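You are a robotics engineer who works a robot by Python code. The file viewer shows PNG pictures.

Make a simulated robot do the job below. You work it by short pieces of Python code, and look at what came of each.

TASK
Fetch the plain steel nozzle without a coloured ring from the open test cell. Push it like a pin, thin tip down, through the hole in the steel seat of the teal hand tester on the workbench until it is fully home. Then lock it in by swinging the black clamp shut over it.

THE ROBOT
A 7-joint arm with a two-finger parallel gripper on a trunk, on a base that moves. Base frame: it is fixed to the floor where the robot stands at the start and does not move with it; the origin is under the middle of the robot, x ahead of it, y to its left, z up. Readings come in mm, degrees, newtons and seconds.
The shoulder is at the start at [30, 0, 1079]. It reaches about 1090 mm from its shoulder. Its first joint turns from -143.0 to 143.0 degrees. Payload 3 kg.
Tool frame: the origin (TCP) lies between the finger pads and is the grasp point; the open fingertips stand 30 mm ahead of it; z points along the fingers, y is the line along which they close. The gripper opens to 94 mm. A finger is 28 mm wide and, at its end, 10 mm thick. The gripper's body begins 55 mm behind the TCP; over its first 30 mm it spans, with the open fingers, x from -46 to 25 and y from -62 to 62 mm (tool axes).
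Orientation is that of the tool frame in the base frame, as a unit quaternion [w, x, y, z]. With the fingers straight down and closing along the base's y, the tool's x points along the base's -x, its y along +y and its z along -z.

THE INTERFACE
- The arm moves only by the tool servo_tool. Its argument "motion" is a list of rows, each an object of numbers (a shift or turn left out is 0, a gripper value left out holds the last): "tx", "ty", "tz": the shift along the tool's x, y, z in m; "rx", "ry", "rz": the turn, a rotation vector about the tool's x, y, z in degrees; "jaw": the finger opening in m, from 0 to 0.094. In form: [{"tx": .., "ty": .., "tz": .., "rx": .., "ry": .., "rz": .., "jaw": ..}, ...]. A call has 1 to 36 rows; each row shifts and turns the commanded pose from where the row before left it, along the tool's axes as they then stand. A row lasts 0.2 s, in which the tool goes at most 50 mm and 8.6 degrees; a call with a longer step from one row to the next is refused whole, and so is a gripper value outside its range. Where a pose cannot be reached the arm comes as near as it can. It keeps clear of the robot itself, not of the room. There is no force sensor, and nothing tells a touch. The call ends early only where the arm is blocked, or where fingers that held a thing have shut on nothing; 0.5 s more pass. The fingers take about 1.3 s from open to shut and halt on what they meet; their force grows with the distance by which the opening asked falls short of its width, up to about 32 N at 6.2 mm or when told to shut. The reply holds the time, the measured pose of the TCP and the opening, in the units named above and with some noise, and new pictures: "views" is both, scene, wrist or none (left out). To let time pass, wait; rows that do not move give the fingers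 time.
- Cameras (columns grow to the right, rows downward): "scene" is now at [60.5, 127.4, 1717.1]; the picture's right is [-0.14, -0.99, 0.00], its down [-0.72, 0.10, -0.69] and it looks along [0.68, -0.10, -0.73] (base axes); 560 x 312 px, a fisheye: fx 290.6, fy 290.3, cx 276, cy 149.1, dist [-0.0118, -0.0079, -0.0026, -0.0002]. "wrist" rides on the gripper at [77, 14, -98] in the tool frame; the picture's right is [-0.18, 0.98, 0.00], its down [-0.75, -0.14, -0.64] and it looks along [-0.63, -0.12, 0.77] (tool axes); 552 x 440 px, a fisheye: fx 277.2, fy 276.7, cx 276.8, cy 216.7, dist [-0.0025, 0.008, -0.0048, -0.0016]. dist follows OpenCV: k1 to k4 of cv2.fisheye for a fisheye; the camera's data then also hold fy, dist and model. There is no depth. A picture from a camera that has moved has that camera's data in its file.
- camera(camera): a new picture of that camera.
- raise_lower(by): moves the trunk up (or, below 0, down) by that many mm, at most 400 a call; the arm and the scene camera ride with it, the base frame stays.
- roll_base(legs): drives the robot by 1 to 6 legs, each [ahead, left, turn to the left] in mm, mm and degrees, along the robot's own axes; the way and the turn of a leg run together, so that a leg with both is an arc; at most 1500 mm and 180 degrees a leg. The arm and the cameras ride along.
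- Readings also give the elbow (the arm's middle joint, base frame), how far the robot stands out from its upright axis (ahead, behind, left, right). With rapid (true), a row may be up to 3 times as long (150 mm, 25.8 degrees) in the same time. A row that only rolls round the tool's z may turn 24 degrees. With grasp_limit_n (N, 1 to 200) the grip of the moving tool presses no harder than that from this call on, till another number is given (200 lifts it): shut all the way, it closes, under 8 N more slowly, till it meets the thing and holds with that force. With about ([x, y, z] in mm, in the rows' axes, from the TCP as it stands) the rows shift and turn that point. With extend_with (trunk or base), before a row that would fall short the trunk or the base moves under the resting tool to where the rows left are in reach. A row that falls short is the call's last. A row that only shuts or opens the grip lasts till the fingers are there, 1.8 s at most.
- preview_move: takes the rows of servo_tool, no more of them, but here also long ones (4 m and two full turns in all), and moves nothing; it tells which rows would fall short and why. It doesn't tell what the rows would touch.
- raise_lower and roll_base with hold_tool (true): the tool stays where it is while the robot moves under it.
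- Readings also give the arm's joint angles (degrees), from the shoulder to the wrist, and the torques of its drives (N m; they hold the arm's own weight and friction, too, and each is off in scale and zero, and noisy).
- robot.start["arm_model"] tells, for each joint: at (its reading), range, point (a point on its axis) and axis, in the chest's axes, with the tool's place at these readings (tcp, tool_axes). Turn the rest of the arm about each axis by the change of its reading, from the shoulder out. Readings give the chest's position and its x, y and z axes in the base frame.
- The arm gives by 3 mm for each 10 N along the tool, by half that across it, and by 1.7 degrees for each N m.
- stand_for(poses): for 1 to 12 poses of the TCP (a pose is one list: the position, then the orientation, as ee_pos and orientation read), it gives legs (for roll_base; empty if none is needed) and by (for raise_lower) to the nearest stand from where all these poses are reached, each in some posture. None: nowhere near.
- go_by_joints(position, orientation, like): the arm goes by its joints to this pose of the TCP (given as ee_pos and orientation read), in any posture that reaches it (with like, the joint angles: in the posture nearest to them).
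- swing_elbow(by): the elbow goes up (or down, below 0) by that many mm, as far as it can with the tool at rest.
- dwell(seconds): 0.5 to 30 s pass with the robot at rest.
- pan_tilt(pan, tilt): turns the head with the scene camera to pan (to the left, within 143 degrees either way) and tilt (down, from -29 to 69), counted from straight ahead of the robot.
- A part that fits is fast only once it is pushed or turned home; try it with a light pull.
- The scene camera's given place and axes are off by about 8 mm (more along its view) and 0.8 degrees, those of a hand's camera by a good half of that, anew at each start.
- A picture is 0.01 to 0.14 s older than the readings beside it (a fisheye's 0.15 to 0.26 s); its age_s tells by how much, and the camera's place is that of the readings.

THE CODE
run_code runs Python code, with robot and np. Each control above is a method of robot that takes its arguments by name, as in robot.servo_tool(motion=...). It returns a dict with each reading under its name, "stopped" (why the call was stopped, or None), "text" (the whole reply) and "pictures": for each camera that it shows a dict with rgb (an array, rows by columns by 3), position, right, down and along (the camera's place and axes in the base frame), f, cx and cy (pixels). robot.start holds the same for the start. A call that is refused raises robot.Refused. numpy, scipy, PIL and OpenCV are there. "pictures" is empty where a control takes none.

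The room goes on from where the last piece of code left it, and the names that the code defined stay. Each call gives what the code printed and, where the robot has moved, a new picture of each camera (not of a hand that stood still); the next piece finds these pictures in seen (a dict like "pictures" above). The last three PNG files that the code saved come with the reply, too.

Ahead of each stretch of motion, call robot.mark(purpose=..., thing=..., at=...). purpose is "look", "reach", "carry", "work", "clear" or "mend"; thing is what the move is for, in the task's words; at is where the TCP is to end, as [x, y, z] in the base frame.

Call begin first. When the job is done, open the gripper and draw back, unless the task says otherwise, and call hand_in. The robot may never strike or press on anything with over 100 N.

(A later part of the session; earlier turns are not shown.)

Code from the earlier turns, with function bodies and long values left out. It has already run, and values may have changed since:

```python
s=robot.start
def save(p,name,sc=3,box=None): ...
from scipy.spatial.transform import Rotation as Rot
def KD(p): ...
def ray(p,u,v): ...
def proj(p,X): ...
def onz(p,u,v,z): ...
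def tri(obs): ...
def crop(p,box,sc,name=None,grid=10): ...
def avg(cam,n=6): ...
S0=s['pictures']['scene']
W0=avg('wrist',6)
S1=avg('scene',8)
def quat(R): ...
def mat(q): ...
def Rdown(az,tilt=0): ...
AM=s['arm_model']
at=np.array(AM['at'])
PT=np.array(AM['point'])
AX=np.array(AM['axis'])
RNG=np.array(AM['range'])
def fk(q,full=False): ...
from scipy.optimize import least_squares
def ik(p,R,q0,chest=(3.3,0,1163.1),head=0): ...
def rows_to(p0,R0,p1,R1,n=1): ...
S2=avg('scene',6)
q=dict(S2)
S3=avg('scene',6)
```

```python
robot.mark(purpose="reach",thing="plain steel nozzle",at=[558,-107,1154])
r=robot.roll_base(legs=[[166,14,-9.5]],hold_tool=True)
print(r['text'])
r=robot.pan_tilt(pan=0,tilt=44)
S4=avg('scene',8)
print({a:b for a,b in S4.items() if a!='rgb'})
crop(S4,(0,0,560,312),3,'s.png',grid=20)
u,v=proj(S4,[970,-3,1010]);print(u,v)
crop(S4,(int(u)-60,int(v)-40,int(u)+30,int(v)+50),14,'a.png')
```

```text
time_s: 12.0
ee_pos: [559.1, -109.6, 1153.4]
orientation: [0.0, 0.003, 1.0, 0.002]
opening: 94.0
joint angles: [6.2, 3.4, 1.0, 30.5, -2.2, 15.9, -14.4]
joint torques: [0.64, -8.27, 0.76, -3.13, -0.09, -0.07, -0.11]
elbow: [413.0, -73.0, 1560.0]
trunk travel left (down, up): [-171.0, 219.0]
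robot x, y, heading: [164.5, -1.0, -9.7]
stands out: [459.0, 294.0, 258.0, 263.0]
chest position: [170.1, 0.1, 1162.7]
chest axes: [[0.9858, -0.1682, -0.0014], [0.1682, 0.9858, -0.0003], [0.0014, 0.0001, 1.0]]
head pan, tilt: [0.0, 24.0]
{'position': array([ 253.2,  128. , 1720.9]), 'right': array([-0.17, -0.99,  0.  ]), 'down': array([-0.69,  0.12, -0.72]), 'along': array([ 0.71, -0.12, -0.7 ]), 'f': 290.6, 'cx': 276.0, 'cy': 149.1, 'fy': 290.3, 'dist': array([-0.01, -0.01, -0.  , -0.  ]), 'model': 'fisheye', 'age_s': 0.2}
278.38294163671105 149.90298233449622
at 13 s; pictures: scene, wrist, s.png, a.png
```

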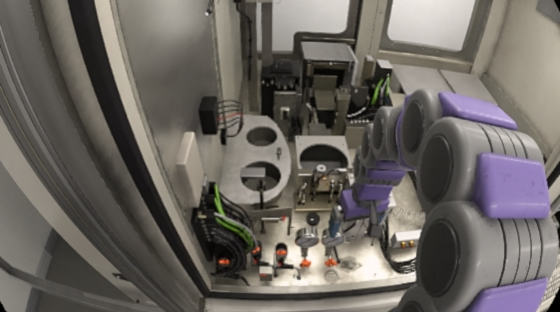

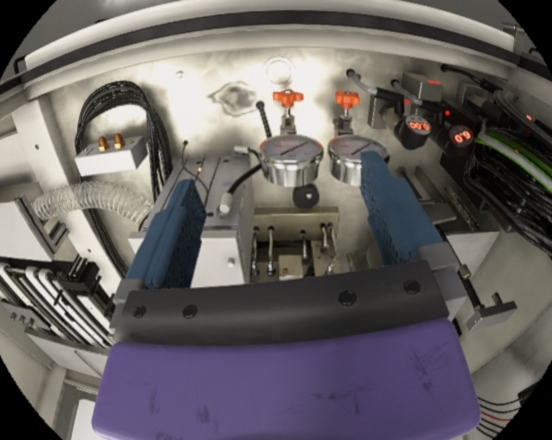

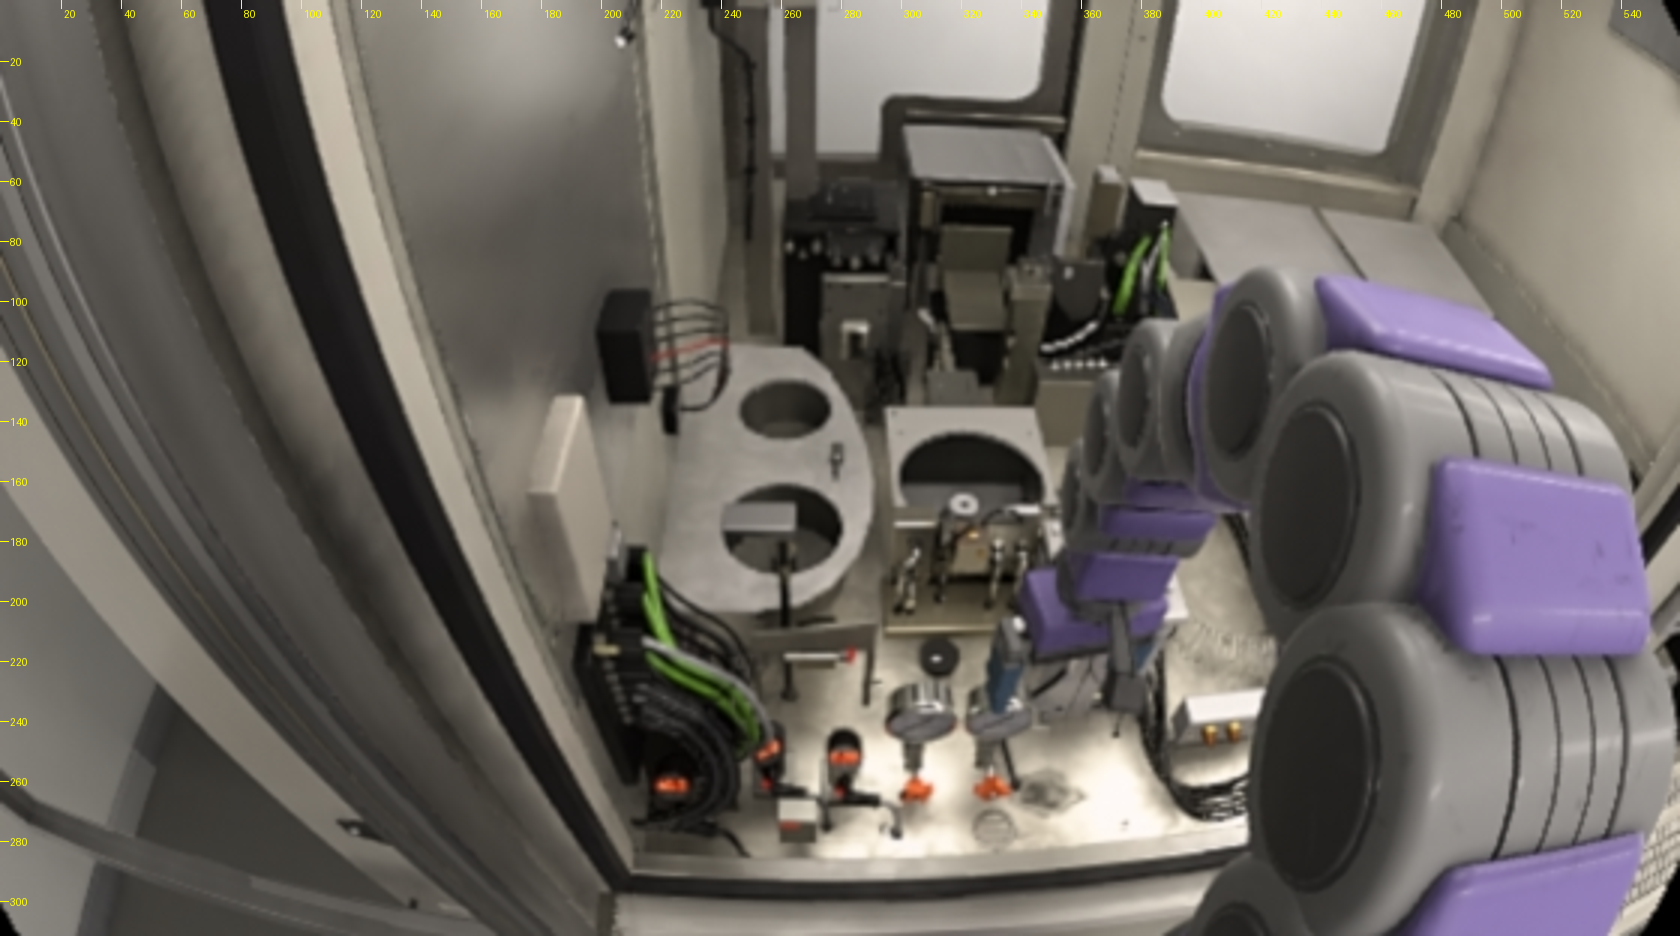

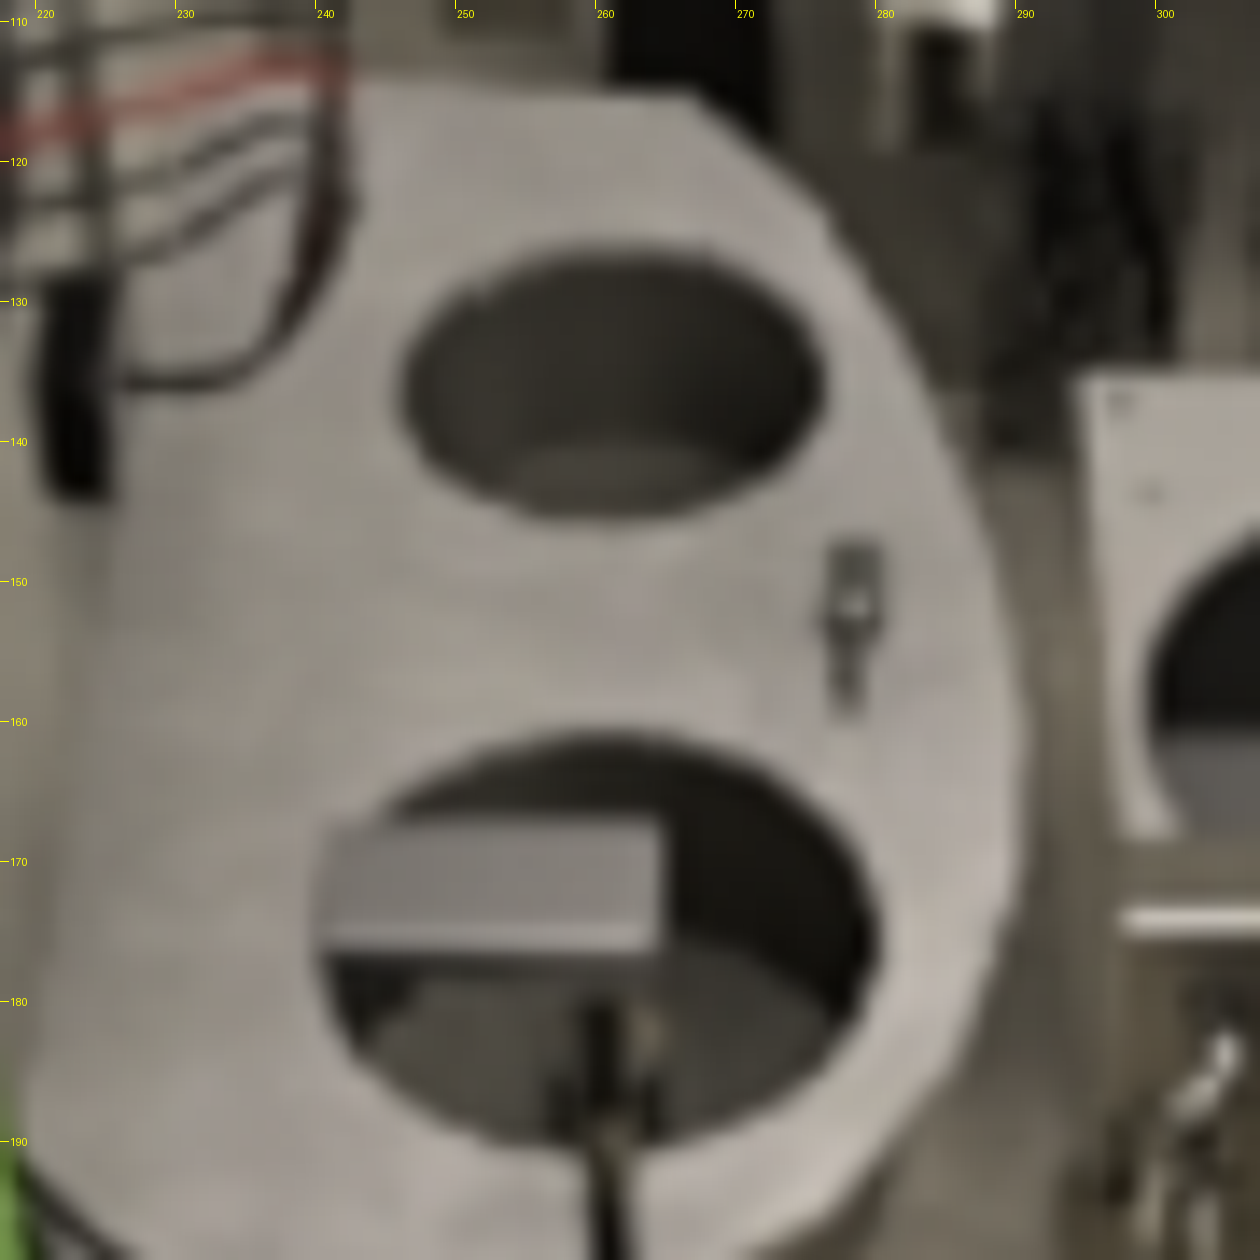

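```python
Xn,e=tri([(S0,276.1,103.5),(S1,310.3,163.6),(S4,278.4,151)]);print('nozzle',Xn,e)
print('far hole',tri([(S0,261.5,91.7),(S1,296.7,150.2),(S4,261.2,136)]))
print('near hole',tri([(S0,259.3,122),(S1,292.3,181),(S4,260.2,175.8)]))
print('sq plate corner',tri([(S0,291,92),(S1,325.5,152.8),(S4,294.7,135)]))
print('white disc',tri([(S0,314,120.3),(S1,346.5,183),(S4,320.8,167.5)]))
print('T',tri([(S0,261.8,107.8),(S1,296.6,167.8),(S4,264.7,167)]))
print('wires',tri([(S0,243.5,62),(S1,282,119),(S4,241,113)]))
z=Xn[2]
a=onz(S4,278.6,147.5,z+4);b=onz(S4,277.8,159.5,z);print(a,b,np.degrees(np.arctan2(*(a-b)[[1,0]])))
cur=r
def Rlean(az,lean):
    # camera on far side (tool x along az); lean>0: fingers point down and forward
    return Rdown(az,lean)
print(Rlean(-14,10))
def path(p0,R0,wps):
    rows=[];p=np.array(p0,float);R=R0
    for (p1,R1,n) in wps:
        rows+=rows_to(p,R,p1,R1,n);p=np.array(p1,float);R=R1
    return rows
for lean in(0,4,8,12,16):
    R=Rlean(-14,lean); g=Xn+np.array([4,-1,0])-R[:,2]*23
    rows=path(cur['ee_pos'],mat(cur['orientation']),[([740,-70,1200],Rdown(-90),2),(g-R[:,2]*90,R,2),(g,R,2)])
    print(lean,g,robot.preview_move(motion=rows)['text'])
```

```text
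nozzle [ 959.81   -0.67 1014.5 ] [2.3, 2.9, 0.6]
far hole (array([1042.44,   48.46, 1019.28]), [2.3, 2.9, 0.7])
near hole (array([ 855.73,   76.14, 1017.21]), [2.4, 2.5, 0.1])
sq plate corner (array([1040.67,  -75.34, 1006.82]), [2.2, 4.1, 1.9])
white disc (array([ 923.36, -152.45,  940.1 ]), [2.1, 2.3, 0.3])
T (array([ 768.97,   71.19, 1151.88]), [1.5, 2.4, 1.0])
wires (array([ 844.98,  116.77, 1280.74]), [2.8, 3.1, 0.4])
[ 973.08   -4.24 1018.5 ] [ 920.11    7.86 1014.5 ] -12.86000894390724
[[ 0.96 -0.24  0.17]
 [-0.24 -0.97 -0.04]
 [ 0.17  0.   -0.98]]
0 [ 963.81   -1.67 1037.5 ] would fall short: row 4, 5, 6 (row 4: joint 6 at its end (1 is at the shoulder); short by 62.0 mm and 19.0 degrees; no clear posture reaches the last pose from here; it does with the base 100.0 mm ahead and 0.0 to the left; it does with the tool turned by [8.0, -13.0, 0.0] degrees about the base axes; with extend_with the robot looks for a place from which the rows are in reach)
4 [ 962.25   -1.28 1037.45] would fall short: row 4, 5, 6 (row 4: joint 6 at its end (1 is at the shoulder); short by 34.0 mm and 11.0 degrees; no clear posture reaches the last pose from here; it does with the base 100.0 mm ahead and 0.0 to the left; it does with the tool turned by [8.0, -13.0, 1.0] degrees about the base axes; with extend_with the robot looks for a place from which the rows are in reach)
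8 [ 960.7    -0.89 1037.28] every row is in reach
12 [ 959.17   -0.51 1037.  ] every row is in reach
16 [ 957.65   -0.13 1036.61] every row is in reach
at 13 s; pictures: scene, wrist
```

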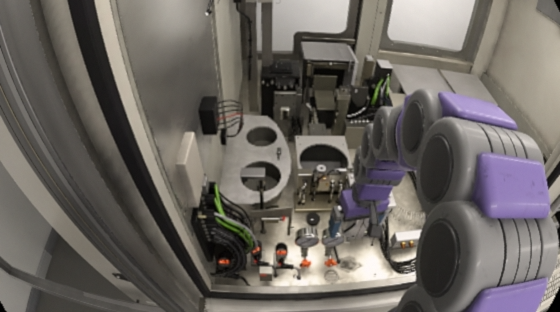

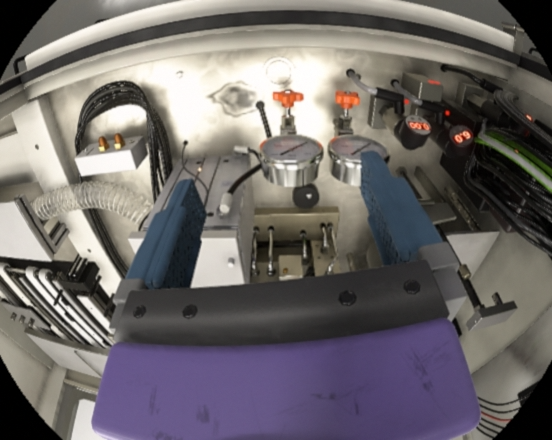

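```python
def state(n=4):
    rs=[robot.camera(camera='wrist') for _ in range(n)]
    return rs
rr=robot.camera(camera='wrist');print([k for k in rr])
W1=avg('wrist',6);W1['tool']=(np.array(cur['ee_pos']),mat(cur['orientation']))
def poses_to_rows(p0,R0,poses,jaw=None):
    rows=[];p=np.array(p0,float);R=R0
    for i,(p1,R1) in enumerate(poses):
        row=rows_to(p,R,p1,R1,1)[0]
        if jaw is not None:
            j=jaw[i] if hasattr(jaw,'__len__') else jaw
            if j is not None: row['jaw']=j/1000
        rows.append({k:float(v) for k,v in row.items()});p=np.array(p1,float);R=R1
    return rows
def ease(n,a=0.2):
    t=(np.arange(n)+.5)/n; w=np.minimum(1,np.minimum(t,1-t)/a+0.1); return np.cumsum(w)/w.sum()
def bez(P,t):
    P=[np.array(p,float) for p in P]
    while len(P)>1: P=[a*(1-t)+b*t for a,b in zip(P[:-1],P[1:])]
    return P[0]
def chk(rows):
    return max(np.linalg.norm([r['tx'],r['ty'],r['tz']]) for r in rows)*1000,max(np.linalg.norm([r['rx'],r['ry'],r['rz']]) for r in rows)
Rg=Rlean(-13,8);pre=Xn+np.array([4,-1,0])-Rg[:,2]*(23+95)
p0=np.array(cur['ee_pos']);R0=mat(cur['orientation'])
poses=[]
for t in ease(24,0.15):
    az=180+t*167; lean=8*t
    ax=np.array([np.sin(np.radians(-13)),-np.cos(np.radians(-13)),0])
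    R=Rot.from_rotvec(ax*np.radians(lean)).as_matrix()@Rdown(az)
    poses.append((bez([p0,[650,-90,1215],[900,-15,1225],pre],t),R))
print(np.abs(poses[-1][1]-Rg).max(),pre)
rows=poses_to_rows(p0,R0,poses,jaw=44);print(chk(rows));pv=robot.preview_move(motion=rows)['text'];print(pv)
if pv.startswith('every'):
    robot.mark(purpose="reach",thing="plain steel nozzle",at=[float(x) for x in pre])
    cur=robot.servo_tool(motion=rows);print(cur['text']);CMD=poses[-1]
    W2=avg('wrist',8);W2['tool']=(np.array(cur['ee_pos']),mat(cur['orientation']))
    crop(W2,(0,0,552,440),3,'w.png',grid=20)
```

```text
['stopped', 'text', 'taken', 'pictures']
3.3306690738754696e-16 [ 947.8     2.03 1131.35]
(np.float64(23.82152496230587), np.float64(7.923753673516723))
would fall short: row 24 (row 24: the arm can't take that pose from this posture; short by 5.0 mm and 2.0 degrees; the last pose is in reach with the trunk moved by 50.0 mm; with extend_with the robot looks for a place from which the rows are in reach)
at 13 s; pictures: scene, wrist
```

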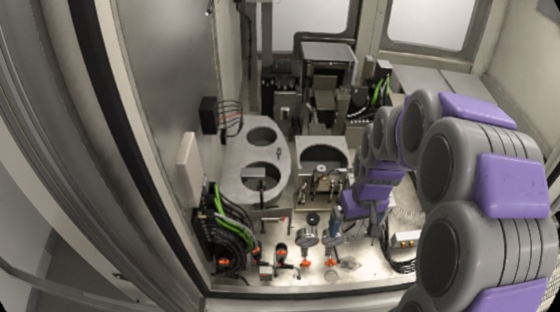

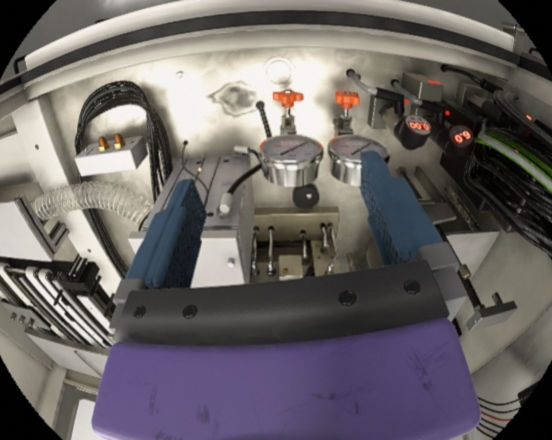

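```python
pre=np.array([922,8,1125.])
poses=[]
for t in ease(24,0.15):
    az=180+t*167; lean=8*t
    R=Rot.from_rotvec(ax*np.radians(lean)).as_matrix()@Rdown(az)
    poses.append((bez([p0,[640,-95,1205],[860,-25,1220],pre],t),R))
rows=poses_to_rows(p0,R0,poses,jaw=44);print(chk(rows));pv=robot.preview_move(motion=rows)['text'];print(pv)
if pv.startswith('every'):
    robot.mark(purpose="reach",thing="plain steel nozzle",at=[float(x) for x in pre])
    cur=robot.servo_tool(motion=rows);print(cur['text']);CMD=poses[-1]
    W2=avg('wrist',8);W2['tool']=(np.array(cur['ee_pos']),mat(cur['orientation']))
    crop(W2,(0,0,552,440),3,'w.png',grid=20)
```

```text
(np.float64(21.77446236198488), np.float64(7.923753673516723))
every row is in reach
time_s: 19.1
ee_pos: [922.4, 8.4, 1129.7]
orientation: [0.009, 0.991, -0.114, 0.068]
opening: 44.4
joint angles: [-21.8, 23.0, 6.8, 3.5, -6.5, 29.5, -168.1]
joint torques: [1.06, -18.38, -0.83, -4.22, 0.03, -0.13, -0.14]
elbow: [659.6, 20.9, 1393.2]
joints allow a turn about the tool's z of: [340.0, 0.0]
trunk travel left (down, up): [-171.0, 219.0]
robot x, y, heading: [164.4, -1.0, -9.7]
stands out: [830.0, 294.0, 258.0, 263.0]
chest position: [171.8, 1.2, 1162.5]
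chest axes: [[0.9858, -0.1681, -0.0031], [0.1681, 0.9858, -0.0016], [0.0033, 0.001, 1.0]]
head pan, tilt: [0.0, 44.1]
at 19 s; pictures: scene, wrist, w.png
```

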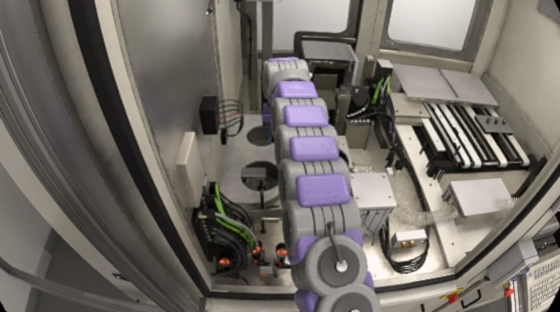

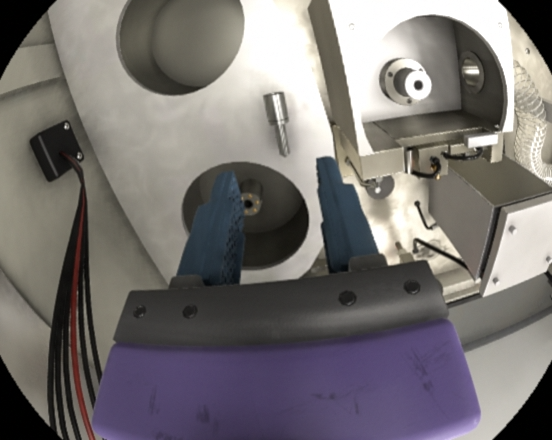

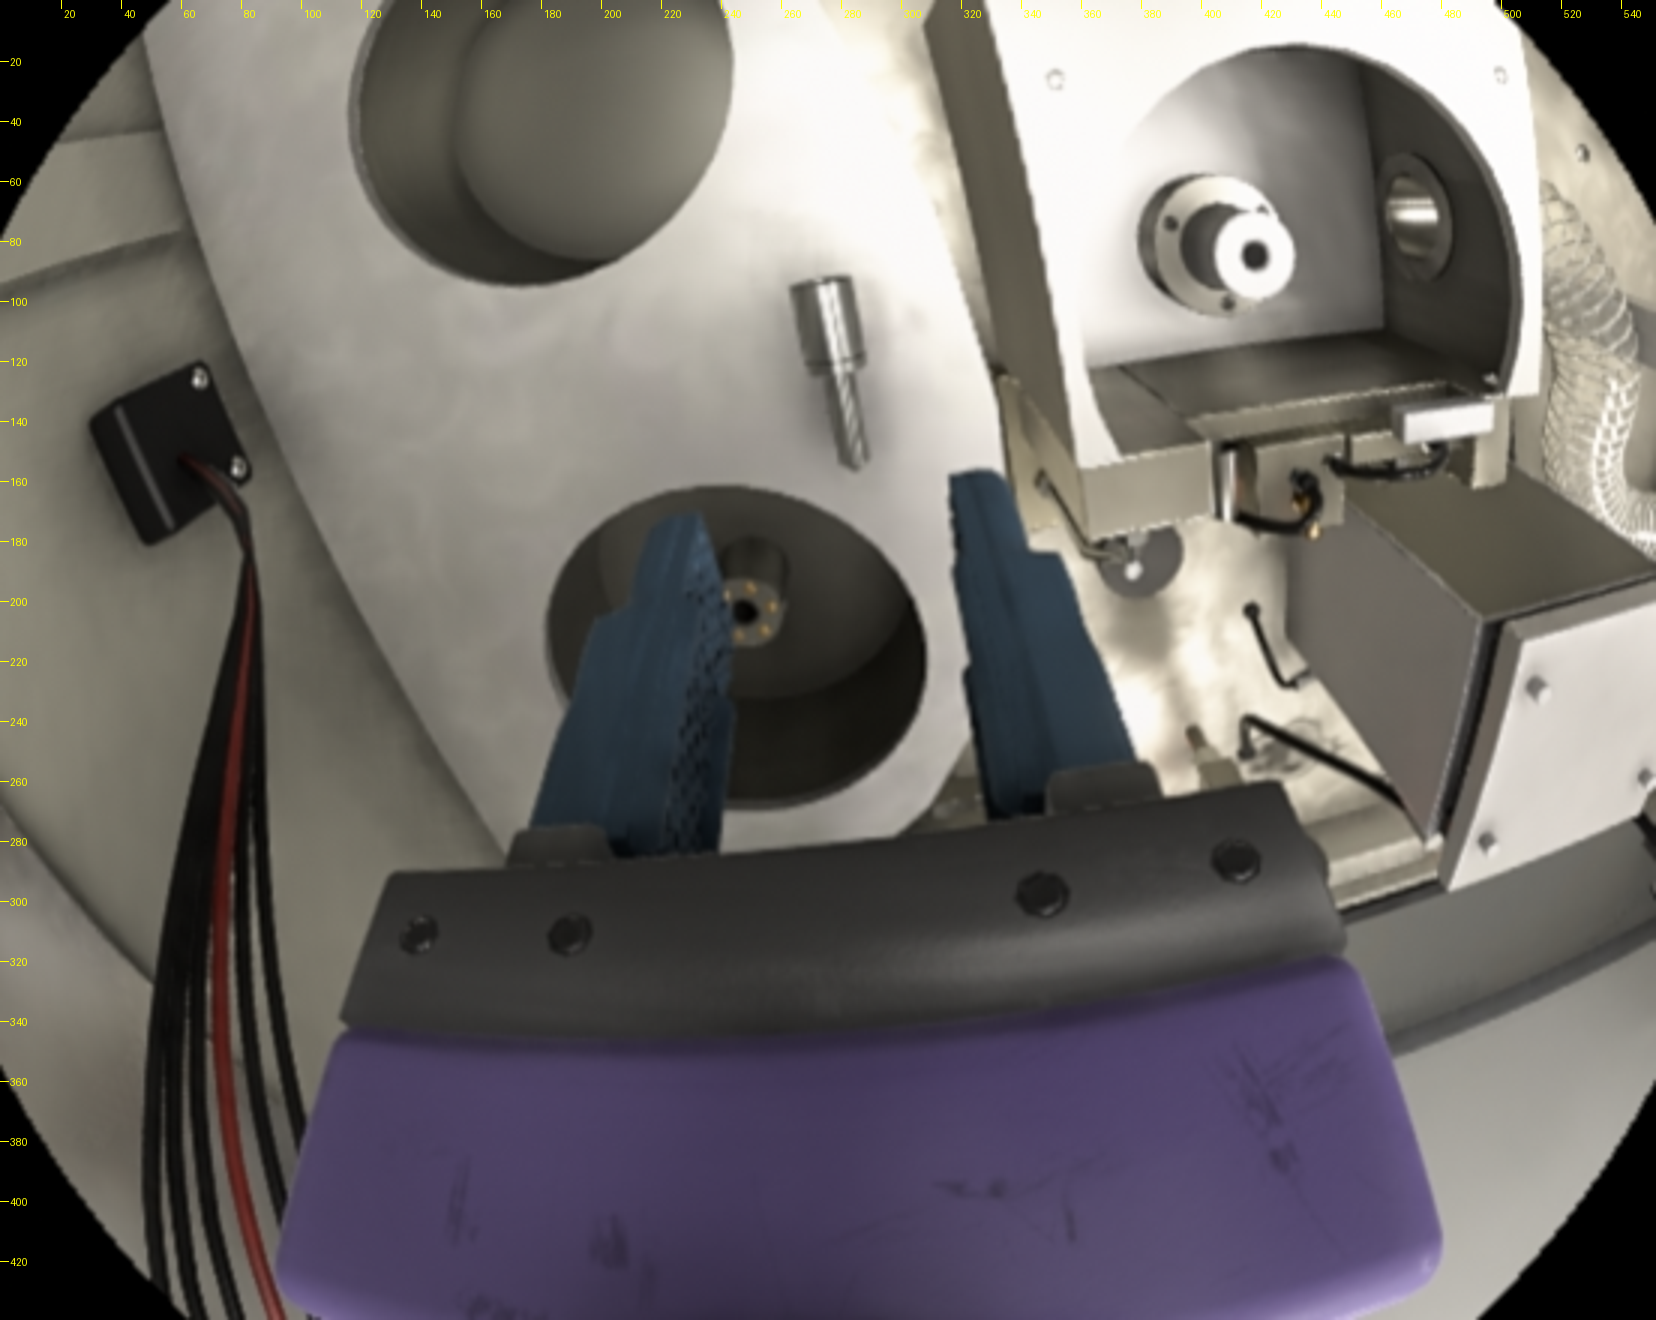

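```python
crop(W2,(245,80,315,170),14,'a.png')
crop(W2,(185,145,385,290),8,'b.png')
crop(W1,(120,135,450,295),5,'c.png')
def camtool(W):
    p,R=W['tool']; return R.T@(W['position']-p), R.T@np.stack([W['right'],W['down'],W['along']],1)
np.set_printoptions(precision=4,suppress=True)
for W in(W1,W2): print(camtool(W))
q=cur['pictures'];print(q.keys()); print(robot.camera(camera='wrist')['text'])
np.set_printoptions(precision=2,suppress=True)
print('body',tri([(S4,278.4,151),(S1,310.3,163.6),(W2,275.5,107.5)]))
print('tip',tri([(S4,277.8,159.5),(W2,284.5,156)]))
print('disc',tri([(S4,320.8,167.5),(W2,417.6,84.6)]))
print('screw',tri([(S4,297.4,137.2),(W2,351.3,26)]))
print('pin',tri([(W0,228.8,266),(W2,496,281)]))
print('knob',tri([(W0,308,197),(W2,377.5,189.5),(S4,311.5,219)]))
```

```text
(array([ 75.8958,  15.936 , -97.7361]), array([[-0.1839, -0.7531, -0.6318],
       [ 0.9829, -0.1409, -0.1183],
       [ 0.    , -0.6428,  0.7661]]))
(array([ 77.4393,  14.5652, -95.6683]), array([[-0.1842, -0.753 , -0.6318],
       [ 0.983 , -0.1397, -0.1199],
       [ 0.0019, -0.643 ,  0.7659]]))
dict_keys([])
taken
body (array([ 950.75,    1.26, 1021.65]), [1.8, 2.3, 1.0])
tip (array([ 911.45,    9.43, 1023.68]), [0.0, 0.0])
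disc (array([ 913.42, -146.86,  951.07]), [1.8, 1.8])
screw (array([ 988.39,  -72.55, 1042.66]), [1.2, 1.2])
pin (array([ 694.21, -181.23, 1058.49]), [5.8, 5.8])
knob (array([759.02, -85.01, 868.33]), [7.2, 4.6, 2.8])
at 19 s; pictures: a.png, b.png, c.png
```

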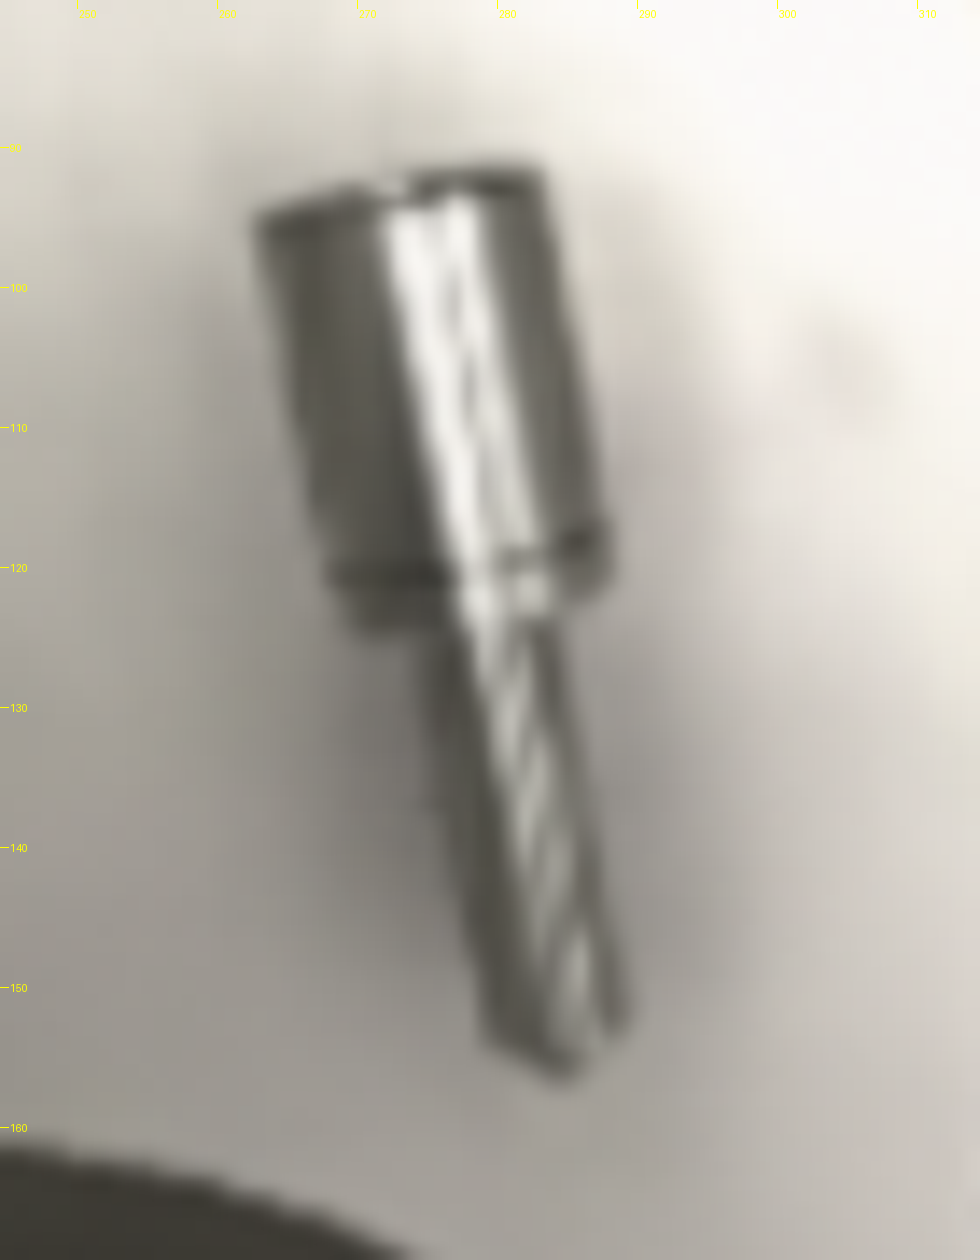

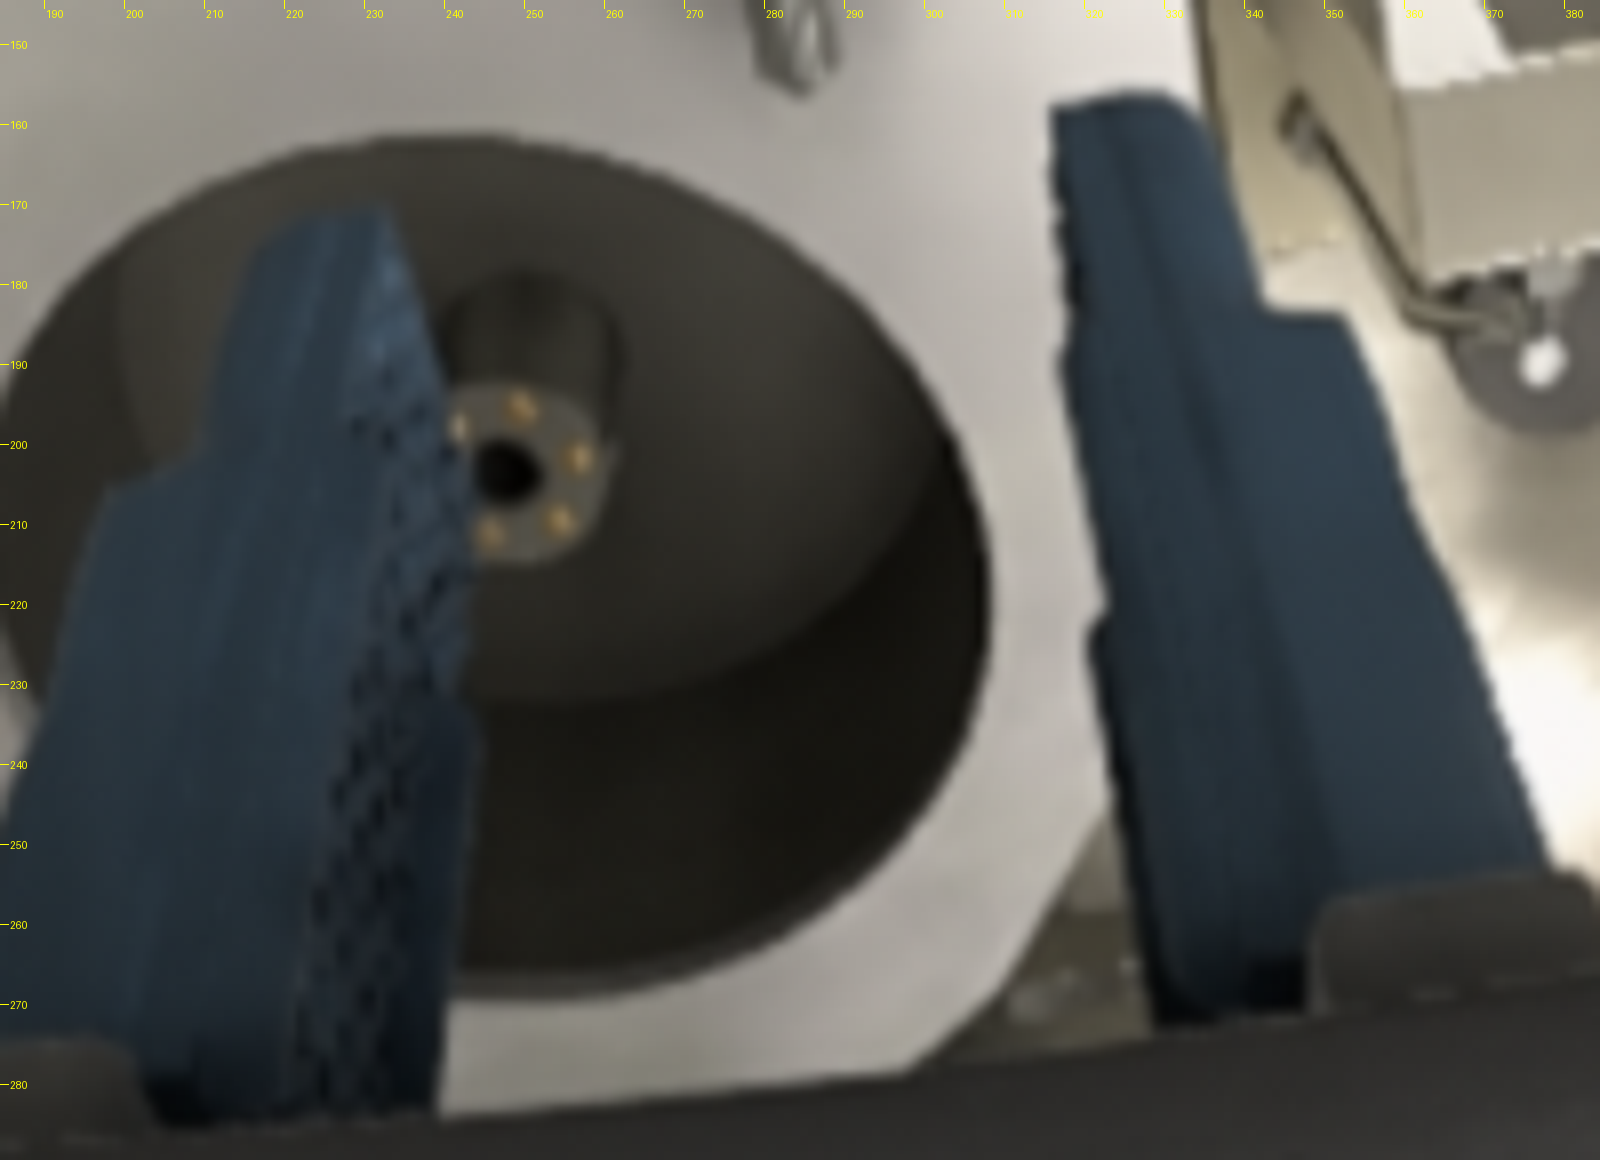

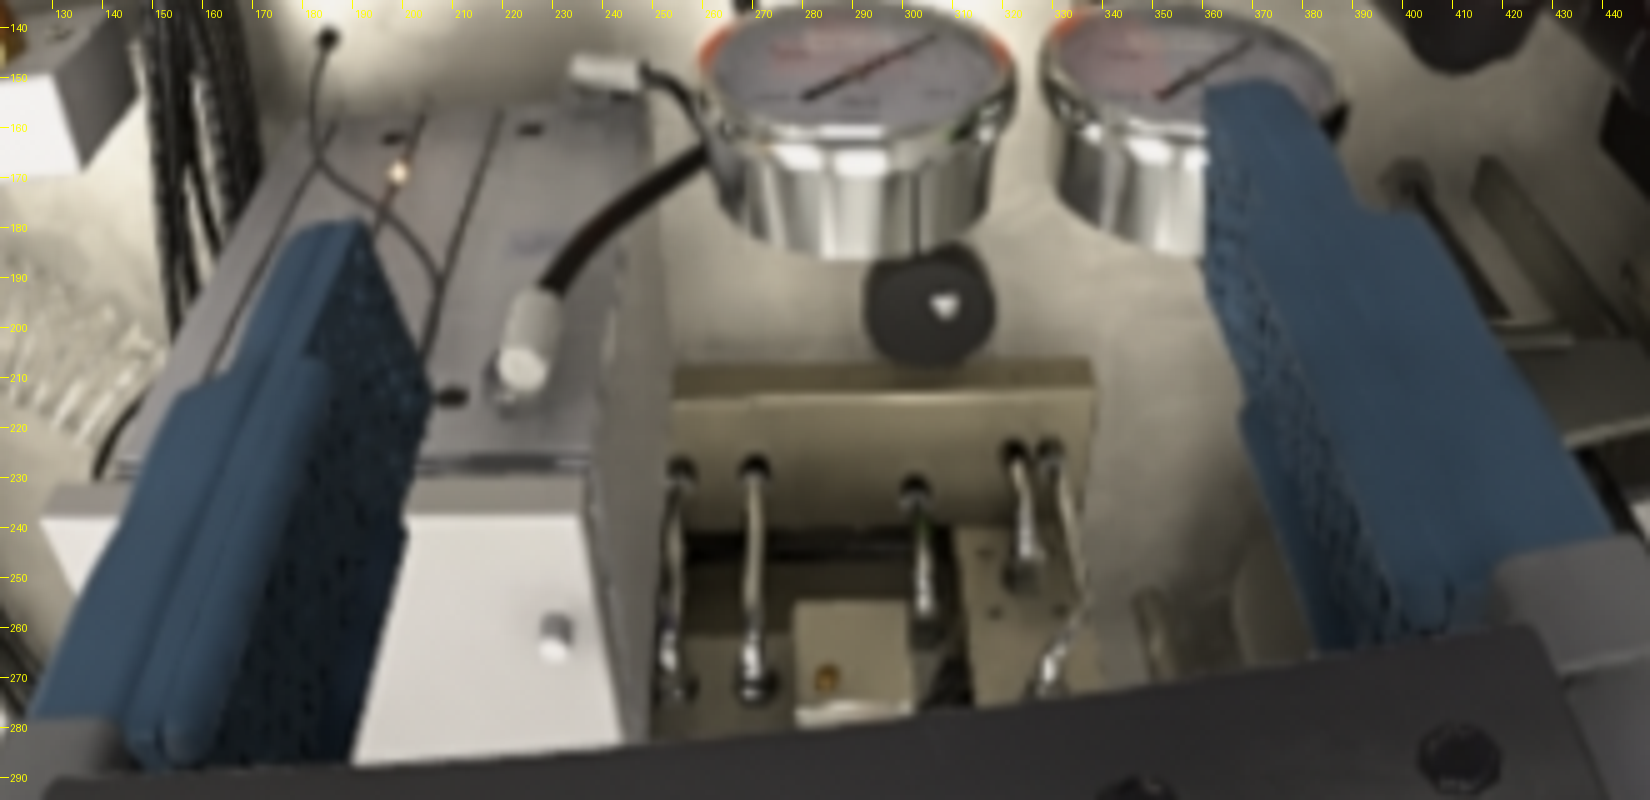

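```python
w=s['pictures']['wrist'];Rs=mat(s['orientation'])
RC=np.array([[-0.1839,-0.7531,-0.6318],[0.9829,-0.1409,-0.1183],[0,-0.6428,0.7661]])
U,_,Vt=np.linalg.svd(RC);RC=U@Vt;PC=np.array([77,14.4,-98.])
def tool_from(W):
    A=np.stack([W['right'],W['down'],W['along']],1);U,_,Vt=np.linalg.svd(A);R=U@Vt@RC.T
    return W['position']-R@PC,R
def tcam(dy=0,PCx=None,RCx=None):
    PCx=PC if PCx is None else PCx;RCx=RC if RCx is None else RCx
    c={k:w[k] for k in('f','fy','cx','cy','dist')};c.update(position=PCx+np.array([0,dy,0]),right=RCx[:,0],down=RCx[:,1],along=RCx[:,2]);return c
print('upper corner',tri([(tcam(47),191.5,179),(tcam(-47),360.5,152.5),(tcam(22.1),232.5,170.3),(tcam(-22.1),316,157.3)]))
print('lower corner',tri([(tcam(47),205.5,214),(tcam(-47),360,190),(tcam(22.1),244.5,208),(tcam(-22.1),317,193)]))
print('L only',tri([(tcam(47),191.5,179),(tcam(22.1),232.5,170.3)]),'R only',tri([(tcam(-47),360.5,152.5),(tcam(-22.1),316,157.3)]))
print(tool_from(W2)[0],tool_from(W0)[0],tool_from(W1)[0])
# finger inner face outline on plane y=-47
def ony(c,u,v,y):
    o,d=ray(c,u,v);return o+d*(y-o[1])/d[1]
for uv in[(191.5,179),(205.5,214),(200,236),(201,241),(190,287),(181,205),(185,209),(160,287)]: print(uv,ony(tcam(),*uv,-47))
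```

```text
upper corner (array([ 7.13, -0.52, 30.41]), [0.1, 0.6, 0.5, 0.6])
lower corner (array([-18.72,  -1.35,  31.67]), [0.8, 0.2, 0.8, 1.7])
L only (array([ 6.27, -1.38, 32.46]), [0.2, 0.2]) R only (array([ 4.13,  0.37, 35.44]), [0.3, 0.3])
[ 923.14    8.26 1127.48] [ 557.64 -108.16 1152.85] [ 560.21 -108.07 1152.94]
(191.5, 179) [  7.65 -47.    29.49]
(205.5, 214) [-17.18 -47.    28.33]
(200, 236) [-18.23 -47.    10.25]
(201, 241) [-20.66 -47.     8.69]
(190, 287) [-21.54 -47.   -22.4 ]
(181, 205) [  6.9  -47.     6.62]
(185, 209) [  2.78 -47.     8.52]
(160, 287) [  0.74 -47.   -38.66]
at 19 s; pictures: none, as the robot has not moved
```

```python
S5=avg('scene',8)
crop(W2,(340,120,552,320),8,'a.png')
crop(S4,(280,125,400,290),10,'b.png')
crop(S5,(340,150,460,290),10,'c.png')
```

```text
at 19 s; pictures: a.png, b.png, c.png
```

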